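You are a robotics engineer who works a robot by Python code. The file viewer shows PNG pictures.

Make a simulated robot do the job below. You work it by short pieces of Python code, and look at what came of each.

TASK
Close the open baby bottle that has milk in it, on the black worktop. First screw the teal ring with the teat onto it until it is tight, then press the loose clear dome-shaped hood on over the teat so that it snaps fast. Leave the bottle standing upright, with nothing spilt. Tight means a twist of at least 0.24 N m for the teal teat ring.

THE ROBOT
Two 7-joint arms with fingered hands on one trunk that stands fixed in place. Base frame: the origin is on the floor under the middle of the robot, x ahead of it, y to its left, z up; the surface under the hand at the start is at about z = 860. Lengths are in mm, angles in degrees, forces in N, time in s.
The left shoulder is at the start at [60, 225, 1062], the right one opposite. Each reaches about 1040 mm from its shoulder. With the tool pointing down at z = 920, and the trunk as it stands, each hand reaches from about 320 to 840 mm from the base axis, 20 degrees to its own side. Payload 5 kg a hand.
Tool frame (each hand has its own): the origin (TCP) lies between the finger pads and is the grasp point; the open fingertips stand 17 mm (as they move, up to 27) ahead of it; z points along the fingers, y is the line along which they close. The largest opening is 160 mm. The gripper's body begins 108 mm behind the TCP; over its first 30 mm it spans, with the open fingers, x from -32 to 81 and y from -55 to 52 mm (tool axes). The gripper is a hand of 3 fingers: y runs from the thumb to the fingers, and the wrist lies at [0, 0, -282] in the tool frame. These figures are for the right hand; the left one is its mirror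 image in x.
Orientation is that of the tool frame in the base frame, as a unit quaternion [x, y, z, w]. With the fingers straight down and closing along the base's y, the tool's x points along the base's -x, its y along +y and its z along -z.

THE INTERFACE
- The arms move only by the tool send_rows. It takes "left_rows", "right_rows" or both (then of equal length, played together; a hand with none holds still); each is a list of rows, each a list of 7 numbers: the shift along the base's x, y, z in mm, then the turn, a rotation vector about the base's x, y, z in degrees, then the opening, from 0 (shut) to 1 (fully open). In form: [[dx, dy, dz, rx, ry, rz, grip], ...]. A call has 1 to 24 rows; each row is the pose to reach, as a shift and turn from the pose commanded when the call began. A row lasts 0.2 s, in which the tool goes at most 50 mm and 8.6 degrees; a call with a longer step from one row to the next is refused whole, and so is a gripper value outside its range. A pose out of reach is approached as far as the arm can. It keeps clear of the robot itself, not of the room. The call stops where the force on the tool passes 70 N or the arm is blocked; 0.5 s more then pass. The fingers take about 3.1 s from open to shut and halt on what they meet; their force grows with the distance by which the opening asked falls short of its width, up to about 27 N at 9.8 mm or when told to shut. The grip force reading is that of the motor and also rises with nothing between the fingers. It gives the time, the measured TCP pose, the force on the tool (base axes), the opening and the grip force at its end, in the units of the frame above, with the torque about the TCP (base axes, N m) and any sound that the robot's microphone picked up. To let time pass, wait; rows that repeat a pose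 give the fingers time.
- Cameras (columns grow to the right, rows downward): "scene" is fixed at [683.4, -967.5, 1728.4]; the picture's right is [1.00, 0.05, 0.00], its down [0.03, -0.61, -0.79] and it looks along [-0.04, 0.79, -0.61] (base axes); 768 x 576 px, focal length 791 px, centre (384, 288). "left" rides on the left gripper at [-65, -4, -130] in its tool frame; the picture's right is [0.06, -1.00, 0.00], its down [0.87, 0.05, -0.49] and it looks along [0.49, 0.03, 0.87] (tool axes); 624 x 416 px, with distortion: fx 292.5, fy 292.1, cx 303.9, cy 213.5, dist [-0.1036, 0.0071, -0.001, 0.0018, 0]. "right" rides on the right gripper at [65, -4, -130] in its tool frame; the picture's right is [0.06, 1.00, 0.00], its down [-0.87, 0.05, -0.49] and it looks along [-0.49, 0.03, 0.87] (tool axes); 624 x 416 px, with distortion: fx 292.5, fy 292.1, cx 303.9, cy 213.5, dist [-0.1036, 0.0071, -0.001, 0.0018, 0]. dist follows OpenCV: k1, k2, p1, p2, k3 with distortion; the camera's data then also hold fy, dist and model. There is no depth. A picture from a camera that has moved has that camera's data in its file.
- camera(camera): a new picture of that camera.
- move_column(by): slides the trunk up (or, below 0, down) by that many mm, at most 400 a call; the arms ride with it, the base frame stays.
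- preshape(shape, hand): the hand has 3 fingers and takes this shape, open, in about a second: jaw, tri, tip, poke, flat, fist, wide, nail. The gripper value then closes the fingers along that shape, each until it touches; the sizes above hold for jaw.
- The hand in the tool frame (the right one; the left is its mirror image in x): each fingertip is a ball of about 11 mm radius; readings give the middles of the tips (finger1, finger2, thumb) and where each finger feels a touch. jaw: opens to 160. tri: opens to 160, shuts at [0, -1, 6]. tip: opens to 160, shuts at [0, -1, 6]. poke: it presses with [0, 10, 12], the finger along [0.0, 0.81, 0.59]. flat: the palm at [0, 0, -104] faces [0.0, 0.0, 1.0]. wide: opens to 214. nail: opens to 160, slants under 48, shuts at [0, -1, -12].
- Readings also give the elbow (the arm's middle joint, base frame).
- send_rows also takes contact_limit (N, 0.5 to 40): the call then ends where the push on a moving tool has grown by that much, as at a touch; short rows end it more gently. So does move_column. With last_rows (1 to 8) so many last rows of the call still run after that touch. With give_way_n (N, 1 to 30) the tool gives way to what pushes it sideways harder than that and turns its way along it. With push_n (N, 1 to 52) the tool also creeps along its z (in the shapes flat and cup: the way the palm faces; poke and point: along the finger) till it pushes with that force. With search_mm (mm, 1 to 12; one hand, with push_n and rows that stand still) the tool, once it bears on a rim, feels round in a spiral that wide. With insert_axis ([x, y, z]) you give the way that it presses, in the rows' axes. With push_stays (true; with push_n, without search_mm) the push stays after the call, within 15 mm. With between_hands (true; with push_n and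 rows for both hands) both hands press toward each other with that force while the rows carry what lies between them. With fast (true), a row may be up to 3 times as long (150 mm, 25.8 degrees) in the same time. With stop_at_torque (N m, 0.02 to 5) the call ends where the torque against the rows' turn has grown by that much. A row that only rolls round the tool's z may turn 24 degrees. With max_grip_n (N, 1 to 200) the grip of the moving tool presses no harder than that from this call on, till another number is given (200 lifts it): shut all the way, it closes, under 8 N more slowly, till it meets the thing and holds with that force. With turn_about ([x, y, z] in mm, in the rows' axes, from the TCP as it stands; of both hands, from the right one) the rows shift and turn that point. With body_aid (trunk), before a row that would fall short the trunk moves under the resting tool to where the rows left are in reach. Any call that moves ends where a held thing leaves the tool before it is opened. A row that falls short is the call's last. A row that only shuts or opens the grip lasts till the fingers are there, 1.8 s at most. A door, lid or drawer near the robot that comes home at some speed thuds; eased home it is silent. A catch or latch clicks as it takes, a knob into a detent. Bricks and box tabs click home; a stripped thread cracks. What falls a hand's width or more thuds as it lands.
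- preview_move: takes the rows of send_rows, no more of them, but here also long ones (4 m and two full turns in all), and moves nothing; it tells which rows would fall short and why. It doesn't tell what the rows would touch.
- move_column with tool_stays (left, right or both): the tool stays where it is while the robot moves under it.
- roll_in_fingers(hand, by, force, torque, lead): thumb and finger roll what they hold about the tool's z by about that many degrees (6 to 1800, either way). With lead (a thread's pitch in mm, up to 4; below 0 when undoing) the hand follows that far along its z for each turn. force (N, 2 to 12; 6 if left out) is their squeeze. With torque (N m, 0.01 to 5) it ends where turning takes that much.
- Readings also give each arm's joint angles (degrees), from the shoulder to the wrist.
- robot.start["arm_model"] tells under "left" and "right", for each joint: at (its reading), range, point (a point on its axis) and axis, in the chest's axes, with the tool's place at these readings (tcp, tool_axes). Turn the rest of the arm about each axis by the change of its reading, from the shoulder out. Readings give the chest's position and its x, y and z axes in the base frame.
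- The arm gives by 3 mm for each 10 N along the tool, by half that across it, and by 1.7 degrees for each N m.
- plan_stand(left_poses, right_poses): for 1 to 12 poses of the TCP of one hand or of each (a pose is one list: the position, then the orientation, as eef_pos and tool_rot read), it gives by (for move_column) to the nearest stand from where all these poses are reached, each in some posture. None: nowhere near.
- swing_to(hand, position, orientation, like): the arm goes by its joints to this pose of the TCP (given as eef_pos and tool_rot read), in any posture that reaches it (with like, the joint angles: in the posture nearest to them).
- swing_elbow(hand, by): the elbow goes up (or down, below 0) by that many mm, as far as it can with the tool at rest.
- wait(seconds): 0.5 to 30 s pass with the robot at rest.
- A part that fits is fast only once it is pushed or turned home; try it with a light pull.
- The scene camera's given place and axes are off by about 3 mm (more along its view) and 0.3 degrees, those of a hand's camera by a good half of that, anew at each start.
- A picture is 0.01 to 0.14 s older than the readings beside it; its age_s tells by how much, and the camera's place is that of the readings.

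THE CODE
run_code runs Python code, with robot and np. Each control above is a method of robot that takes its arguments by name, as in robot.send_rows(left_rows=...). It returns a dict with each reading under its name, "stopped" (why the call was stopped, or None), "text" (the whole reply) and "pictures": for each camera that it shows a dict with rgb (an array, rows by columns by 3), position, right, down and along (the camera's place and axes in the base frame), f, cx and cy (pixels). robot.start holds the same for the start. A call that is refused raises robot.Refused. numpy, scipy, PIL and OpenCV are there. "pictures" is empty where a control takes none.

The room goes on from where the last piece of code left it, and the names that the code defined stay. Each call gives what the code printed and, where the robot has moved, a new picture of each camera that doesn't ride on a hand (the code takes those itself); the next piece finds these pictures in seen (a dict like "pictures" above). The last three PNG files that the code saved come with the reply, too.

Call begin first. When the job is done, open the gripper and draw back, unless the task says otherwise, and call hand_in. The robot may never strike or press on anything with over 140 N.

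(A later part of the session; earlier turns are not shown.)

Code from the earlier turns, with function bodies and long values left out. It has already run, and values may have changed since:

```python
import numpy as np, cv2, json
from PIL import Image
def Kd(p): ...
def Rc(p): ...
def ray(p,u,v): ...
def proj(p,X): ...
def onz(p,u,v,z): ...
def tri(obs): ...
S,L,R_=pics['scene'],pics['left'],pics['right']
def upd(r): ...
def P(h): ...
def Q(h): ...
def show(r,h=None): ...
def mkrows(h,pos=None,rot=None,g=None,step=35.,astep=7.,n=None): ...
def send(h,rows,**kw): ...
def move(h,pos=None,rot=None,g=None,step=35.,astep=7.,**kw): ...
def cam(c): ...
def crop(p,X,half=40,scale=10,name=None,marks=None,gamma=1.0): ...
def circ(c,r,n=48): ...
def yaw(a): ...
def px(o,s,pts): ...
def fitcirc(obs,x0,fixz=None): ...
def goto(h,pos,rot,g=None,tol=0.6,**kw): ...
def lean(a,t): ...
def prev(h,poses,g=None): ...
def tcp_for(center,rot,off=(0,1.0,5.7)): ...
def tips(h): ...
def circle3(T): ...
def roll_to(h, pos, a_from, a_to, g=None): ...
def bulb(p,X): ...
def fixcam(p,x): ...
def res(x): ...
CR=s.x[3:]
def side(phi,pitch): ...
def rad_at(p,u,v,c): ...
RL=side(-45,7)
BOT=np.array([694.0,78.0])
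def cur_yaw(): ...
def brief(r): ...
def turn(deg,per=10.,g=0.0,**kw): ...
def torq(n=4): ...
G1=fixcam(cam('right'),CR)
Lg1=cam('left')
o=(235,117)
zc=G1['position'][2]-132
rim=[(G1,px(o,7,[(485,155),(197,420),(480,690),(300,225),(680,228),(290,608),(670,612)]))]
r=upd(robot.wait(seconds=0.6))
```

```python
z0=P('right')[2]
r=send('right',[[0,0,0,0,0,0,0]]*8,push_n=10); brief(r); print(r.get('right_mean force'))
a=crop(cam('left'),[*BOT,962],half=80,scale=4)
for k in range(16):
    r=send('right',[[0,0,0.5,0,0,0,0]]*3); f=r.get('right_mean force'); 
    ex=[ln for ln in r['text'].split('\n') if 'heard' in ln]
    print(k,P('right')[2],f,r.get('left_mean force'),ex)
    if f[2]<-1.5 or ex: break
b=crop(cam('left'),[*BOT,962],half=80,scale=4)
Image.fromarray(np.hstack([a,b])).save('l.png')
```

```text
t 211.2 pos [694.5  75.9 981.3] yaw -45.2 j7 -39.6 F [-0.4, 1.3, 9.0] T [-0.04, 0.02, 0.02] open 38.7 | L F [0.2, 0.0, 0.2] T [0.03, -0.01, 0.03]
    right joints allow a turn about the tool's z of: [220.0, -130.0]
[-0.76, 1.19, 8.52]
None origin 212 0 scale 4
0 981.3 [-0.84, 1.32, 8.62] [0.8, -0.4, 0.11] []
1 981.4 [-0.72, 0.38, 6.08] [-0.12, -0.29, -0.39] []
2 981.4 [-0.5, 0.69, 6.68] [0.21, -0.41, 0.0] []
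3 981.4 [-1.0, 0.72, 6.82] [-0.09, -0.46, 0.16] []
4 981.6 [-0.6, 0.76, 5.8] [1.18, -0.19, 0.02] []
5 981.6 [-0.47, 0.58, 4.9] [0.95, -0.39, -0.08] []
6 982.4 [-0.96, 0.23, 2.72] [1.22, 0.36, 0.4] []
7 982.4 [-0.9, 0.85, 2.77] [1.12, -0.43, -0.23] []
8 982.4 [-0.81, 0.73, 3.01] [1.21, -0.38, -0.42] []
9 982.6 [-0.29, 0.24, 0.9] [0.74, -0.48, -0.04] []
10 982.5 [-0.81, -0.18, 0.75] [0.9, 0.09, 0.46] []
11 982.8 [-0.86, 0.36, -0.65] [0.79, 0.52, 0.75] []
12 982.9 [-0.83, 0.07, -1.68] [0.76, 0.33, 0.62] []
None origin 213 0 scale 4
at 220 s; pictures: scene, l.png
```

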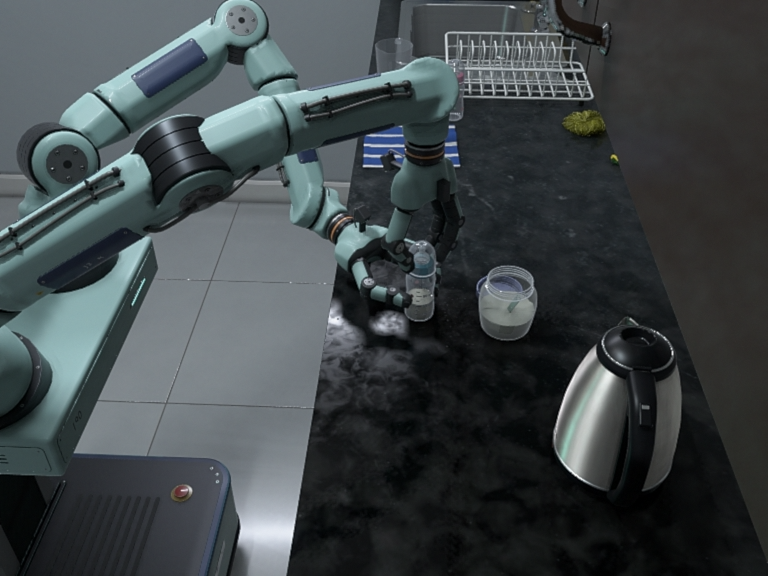

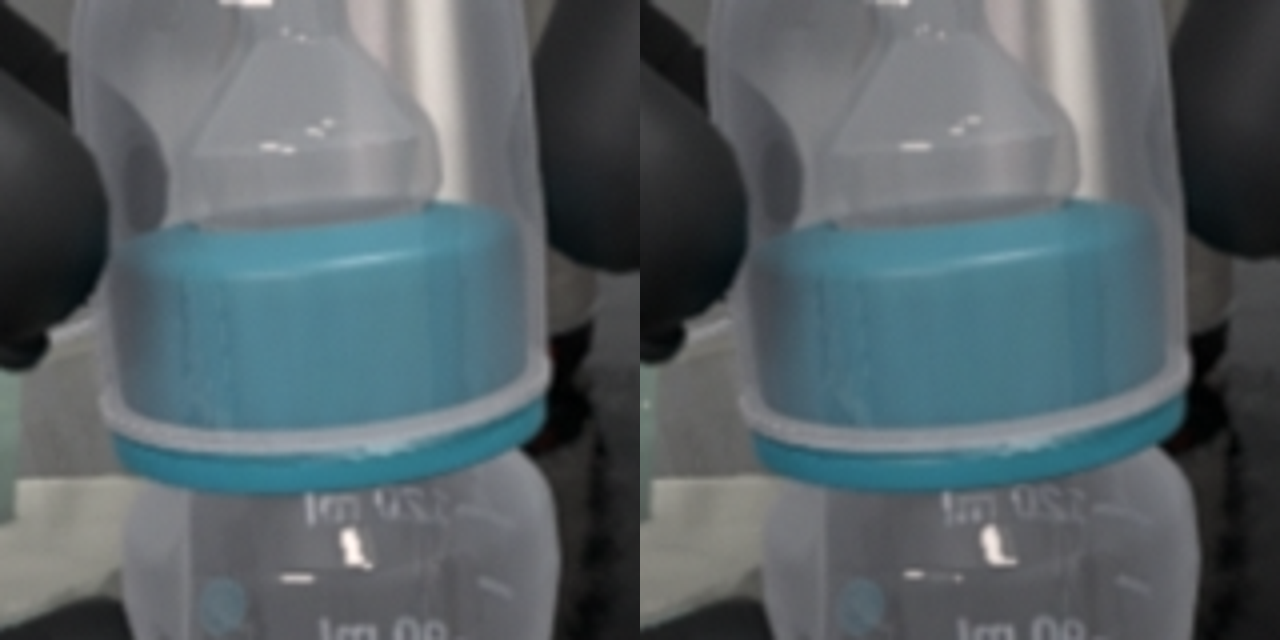

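```python
r=send('right',[[0,0,-1.2,0,0,0,0]]*3); print(r.get('right_mean force'))
r=send('right',[[0,0,0,0,0,0,0.45]]*3); brief(r)
r=send('right',[[0,0,10,0,0,0,0.45],[0,0,28,0,0,0,0.45],[0,0,48,0,0,0,0.45],[0,0,62,0,0,0,0.45]]); brief(r)
r=move('right',[600,-230,1090],yaw(0),g=0.8,step=25); brief(r)
r=upd(robot.wait(seconds=0.6)); print(r['left_mean force'],r['left_torque'])
Image.fromarray(cam('left')['rgb']).resize((1248,832),Image.LANCZOS).save('l.png')
```

```text
[-0.75, -0.28, -1.19]
t 223.0 pos [693.8  74.3 982.7] yaw -45.2 j7 -40.0 F [0.2, 0.6, 0.6] T [0.02, -0.01, 0.01] open 71.0 | L F [-0.6, 0.0, -0.1] T [0.0, 0.02, 0.01]
    right joints allow a turn about the tool's z of: [220.0, -130.0]
t 224.3 pos [ 695.5   74.4 1044.7] yaw -45.2 j7 -52.5 F [-0.1, -0.4, -0.4] T [0.01, 0.03, -0.03] open 71.2 | L F [0.2, 0.9, 0.0] T [0.04, 0.0, -0.02]
    right joints allow a turn about the tool's z of: [230.0, -120.0]
t 227.4 pos [ 600.3 -228.4 1089.6] yaw 0.1 j7 -98.1 F [-0.1, 0.6, -0.7] T [-0.02, -0.01, 0.01] open 124.3 | L F [0.1, -0.5, 1.2] T [-0.02, 0.01, -0.08]
    right joints allow a turn about the tool's z of: [280.0, -70.0]
[-0.05, 0.08, -0.24] [0.02, -0.02, -0.04]
at 228 s; pictures: scene, l.png
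```

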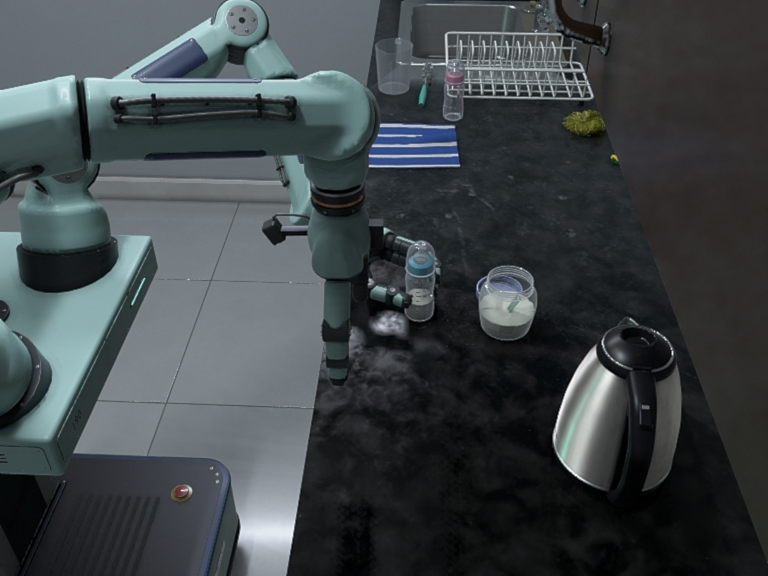

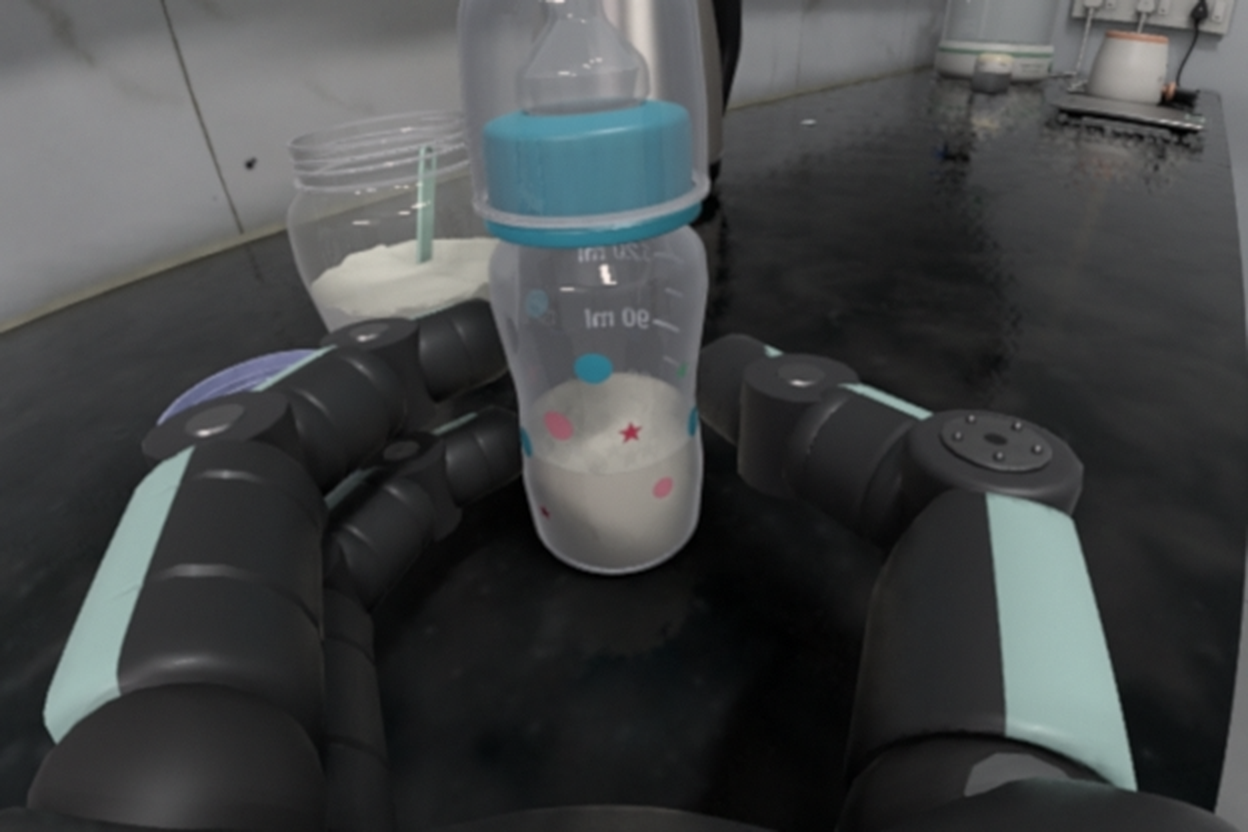

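```python
r=send('left',[[0,0,0,0,0,0,0.30],[0,0,0,0,0,0,0.40],[0,0,0,0,0,0,0.62],[0,0,0,0,0,0,0.62]])
r=move('left',P('left')-RL.apply([0,0,85]),RL,step=10); 
Lf=cam('left')
r=move('left',P('left')+[-35,45,90],RL,g=1.0,step=20); show(r,'left')
r=move('right',[560,-340,1150],yaw(0),g=1.0,step=25)
r=upd(robot.wait(seconds=2)); print([ln for ln in r['text'].split('\n') if 'heard' in ln])
Sf=cam('scene'); Lf2=cam('left')
crop(Lf,[*BOT,935],half=130,scale=4,name='l.png');
Image.fromarray(Lf2['rgb']).resize((1248,832),Image.LANCZOS).save('l2.png')
Image.fromarray(np.hstack([S['rgb'][:,330:],Sf['rgb'][:,330:]])).resize((1752,1152),Image.LANCZOS).save('s.png')
```

```text
t: 234.7
left_eef_pos: [595.9, 185.4, 1007.9]
left_tool_rot: [0.287, 0.693, -0.253, 0.611]
left_force: [-0.1, 0.1, -0.4]
left_torque: [0.0, -0.02, -0.01]
left_opening: 159.5
left_gripper_force: 0.1
left_shape: jaw
left_fingertips: [[-15.1, 90.0, 6.8], [14.8, 91.1, 6.0], [-0.8, -92.0, 4.5]]
left_joint angles: [53.7, 28.6, 34.1, 133.5, 88.0, 55.0, -101.2]
left_elbow: [207.6, 497.3, 1323.0]
left joints allow a turn about the tool's z of: [70.0, -270.0]
[]
l.png origin 171 -22 scale 4
at 238 s; pictures: scene, l.png, l2.png, s.png
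```

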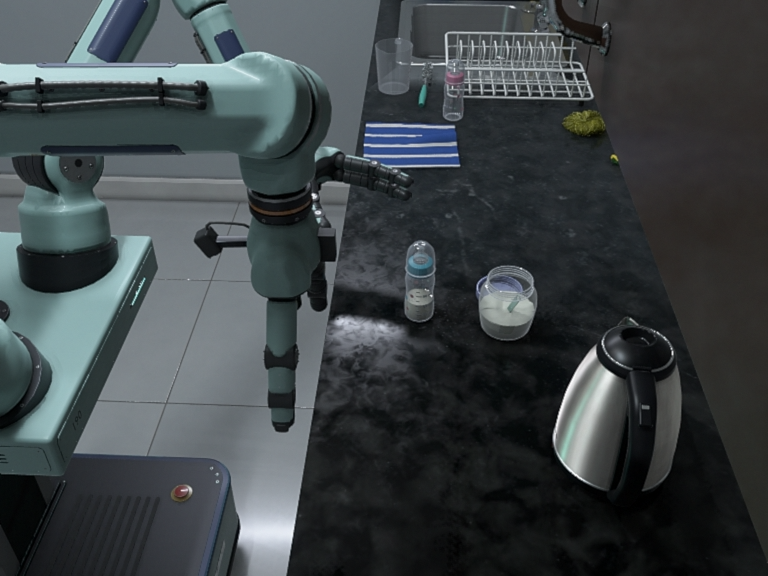

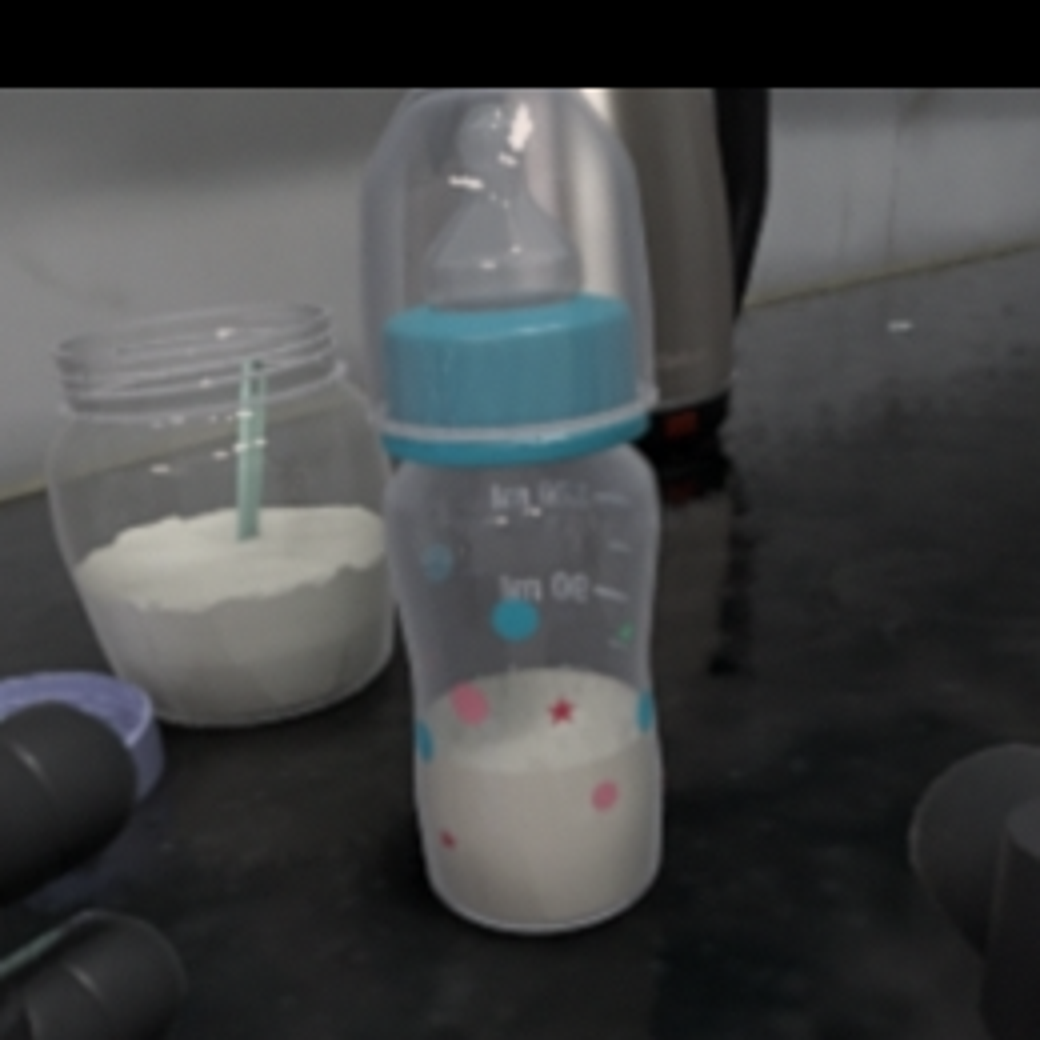

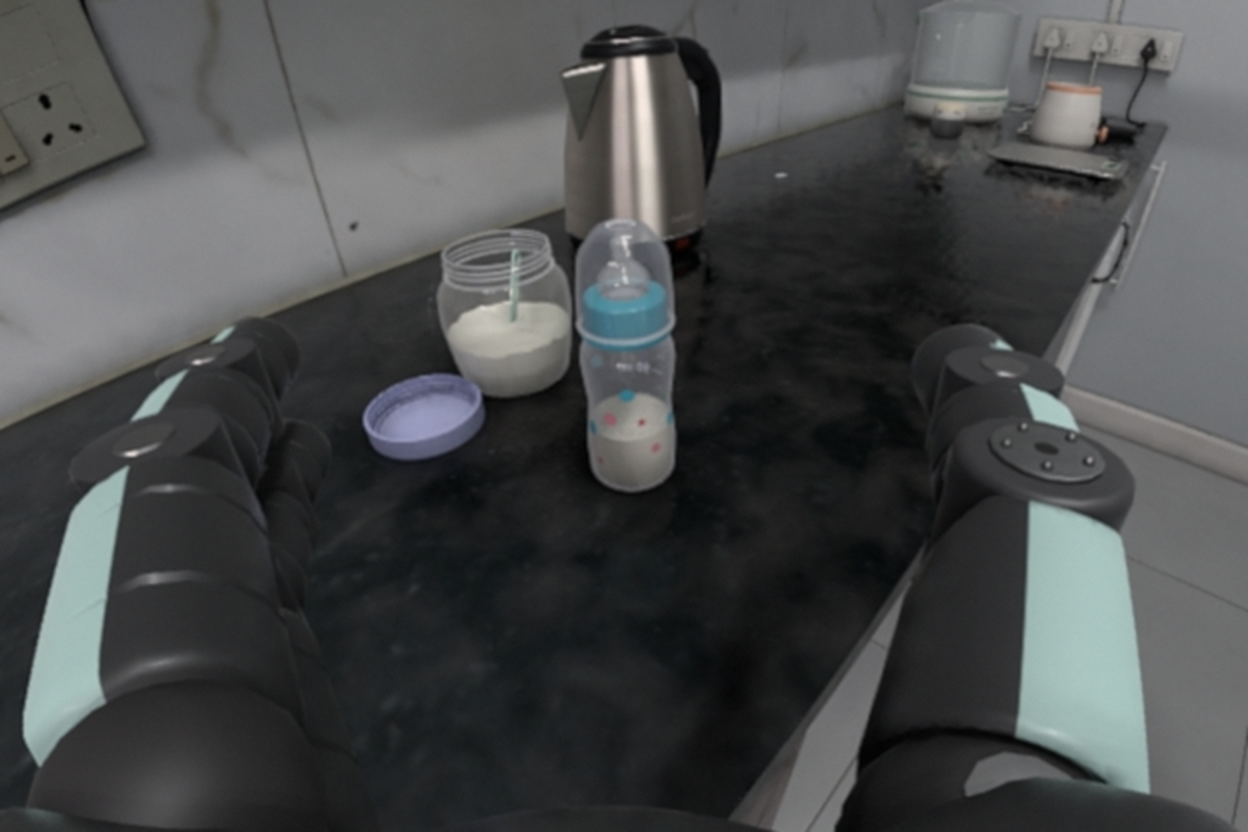

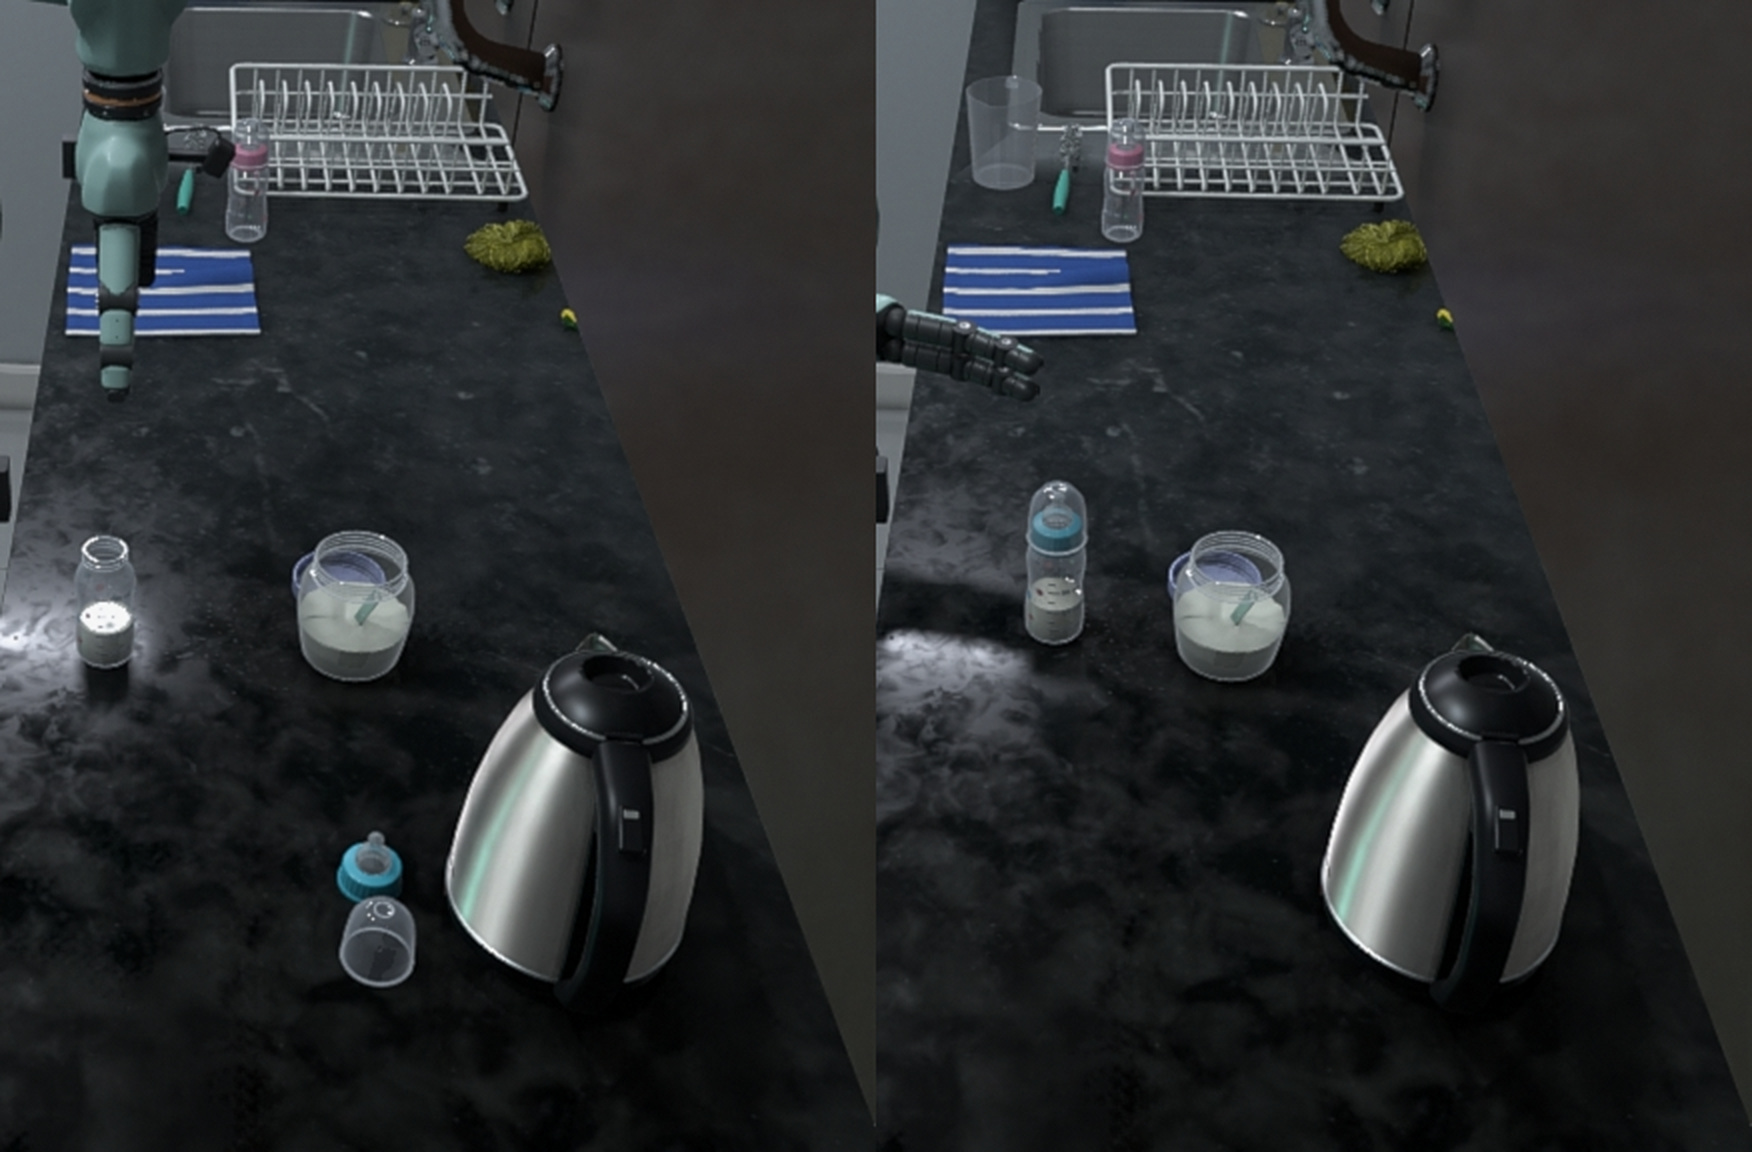

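Request:
hand_in()

```text
Handed in.
```

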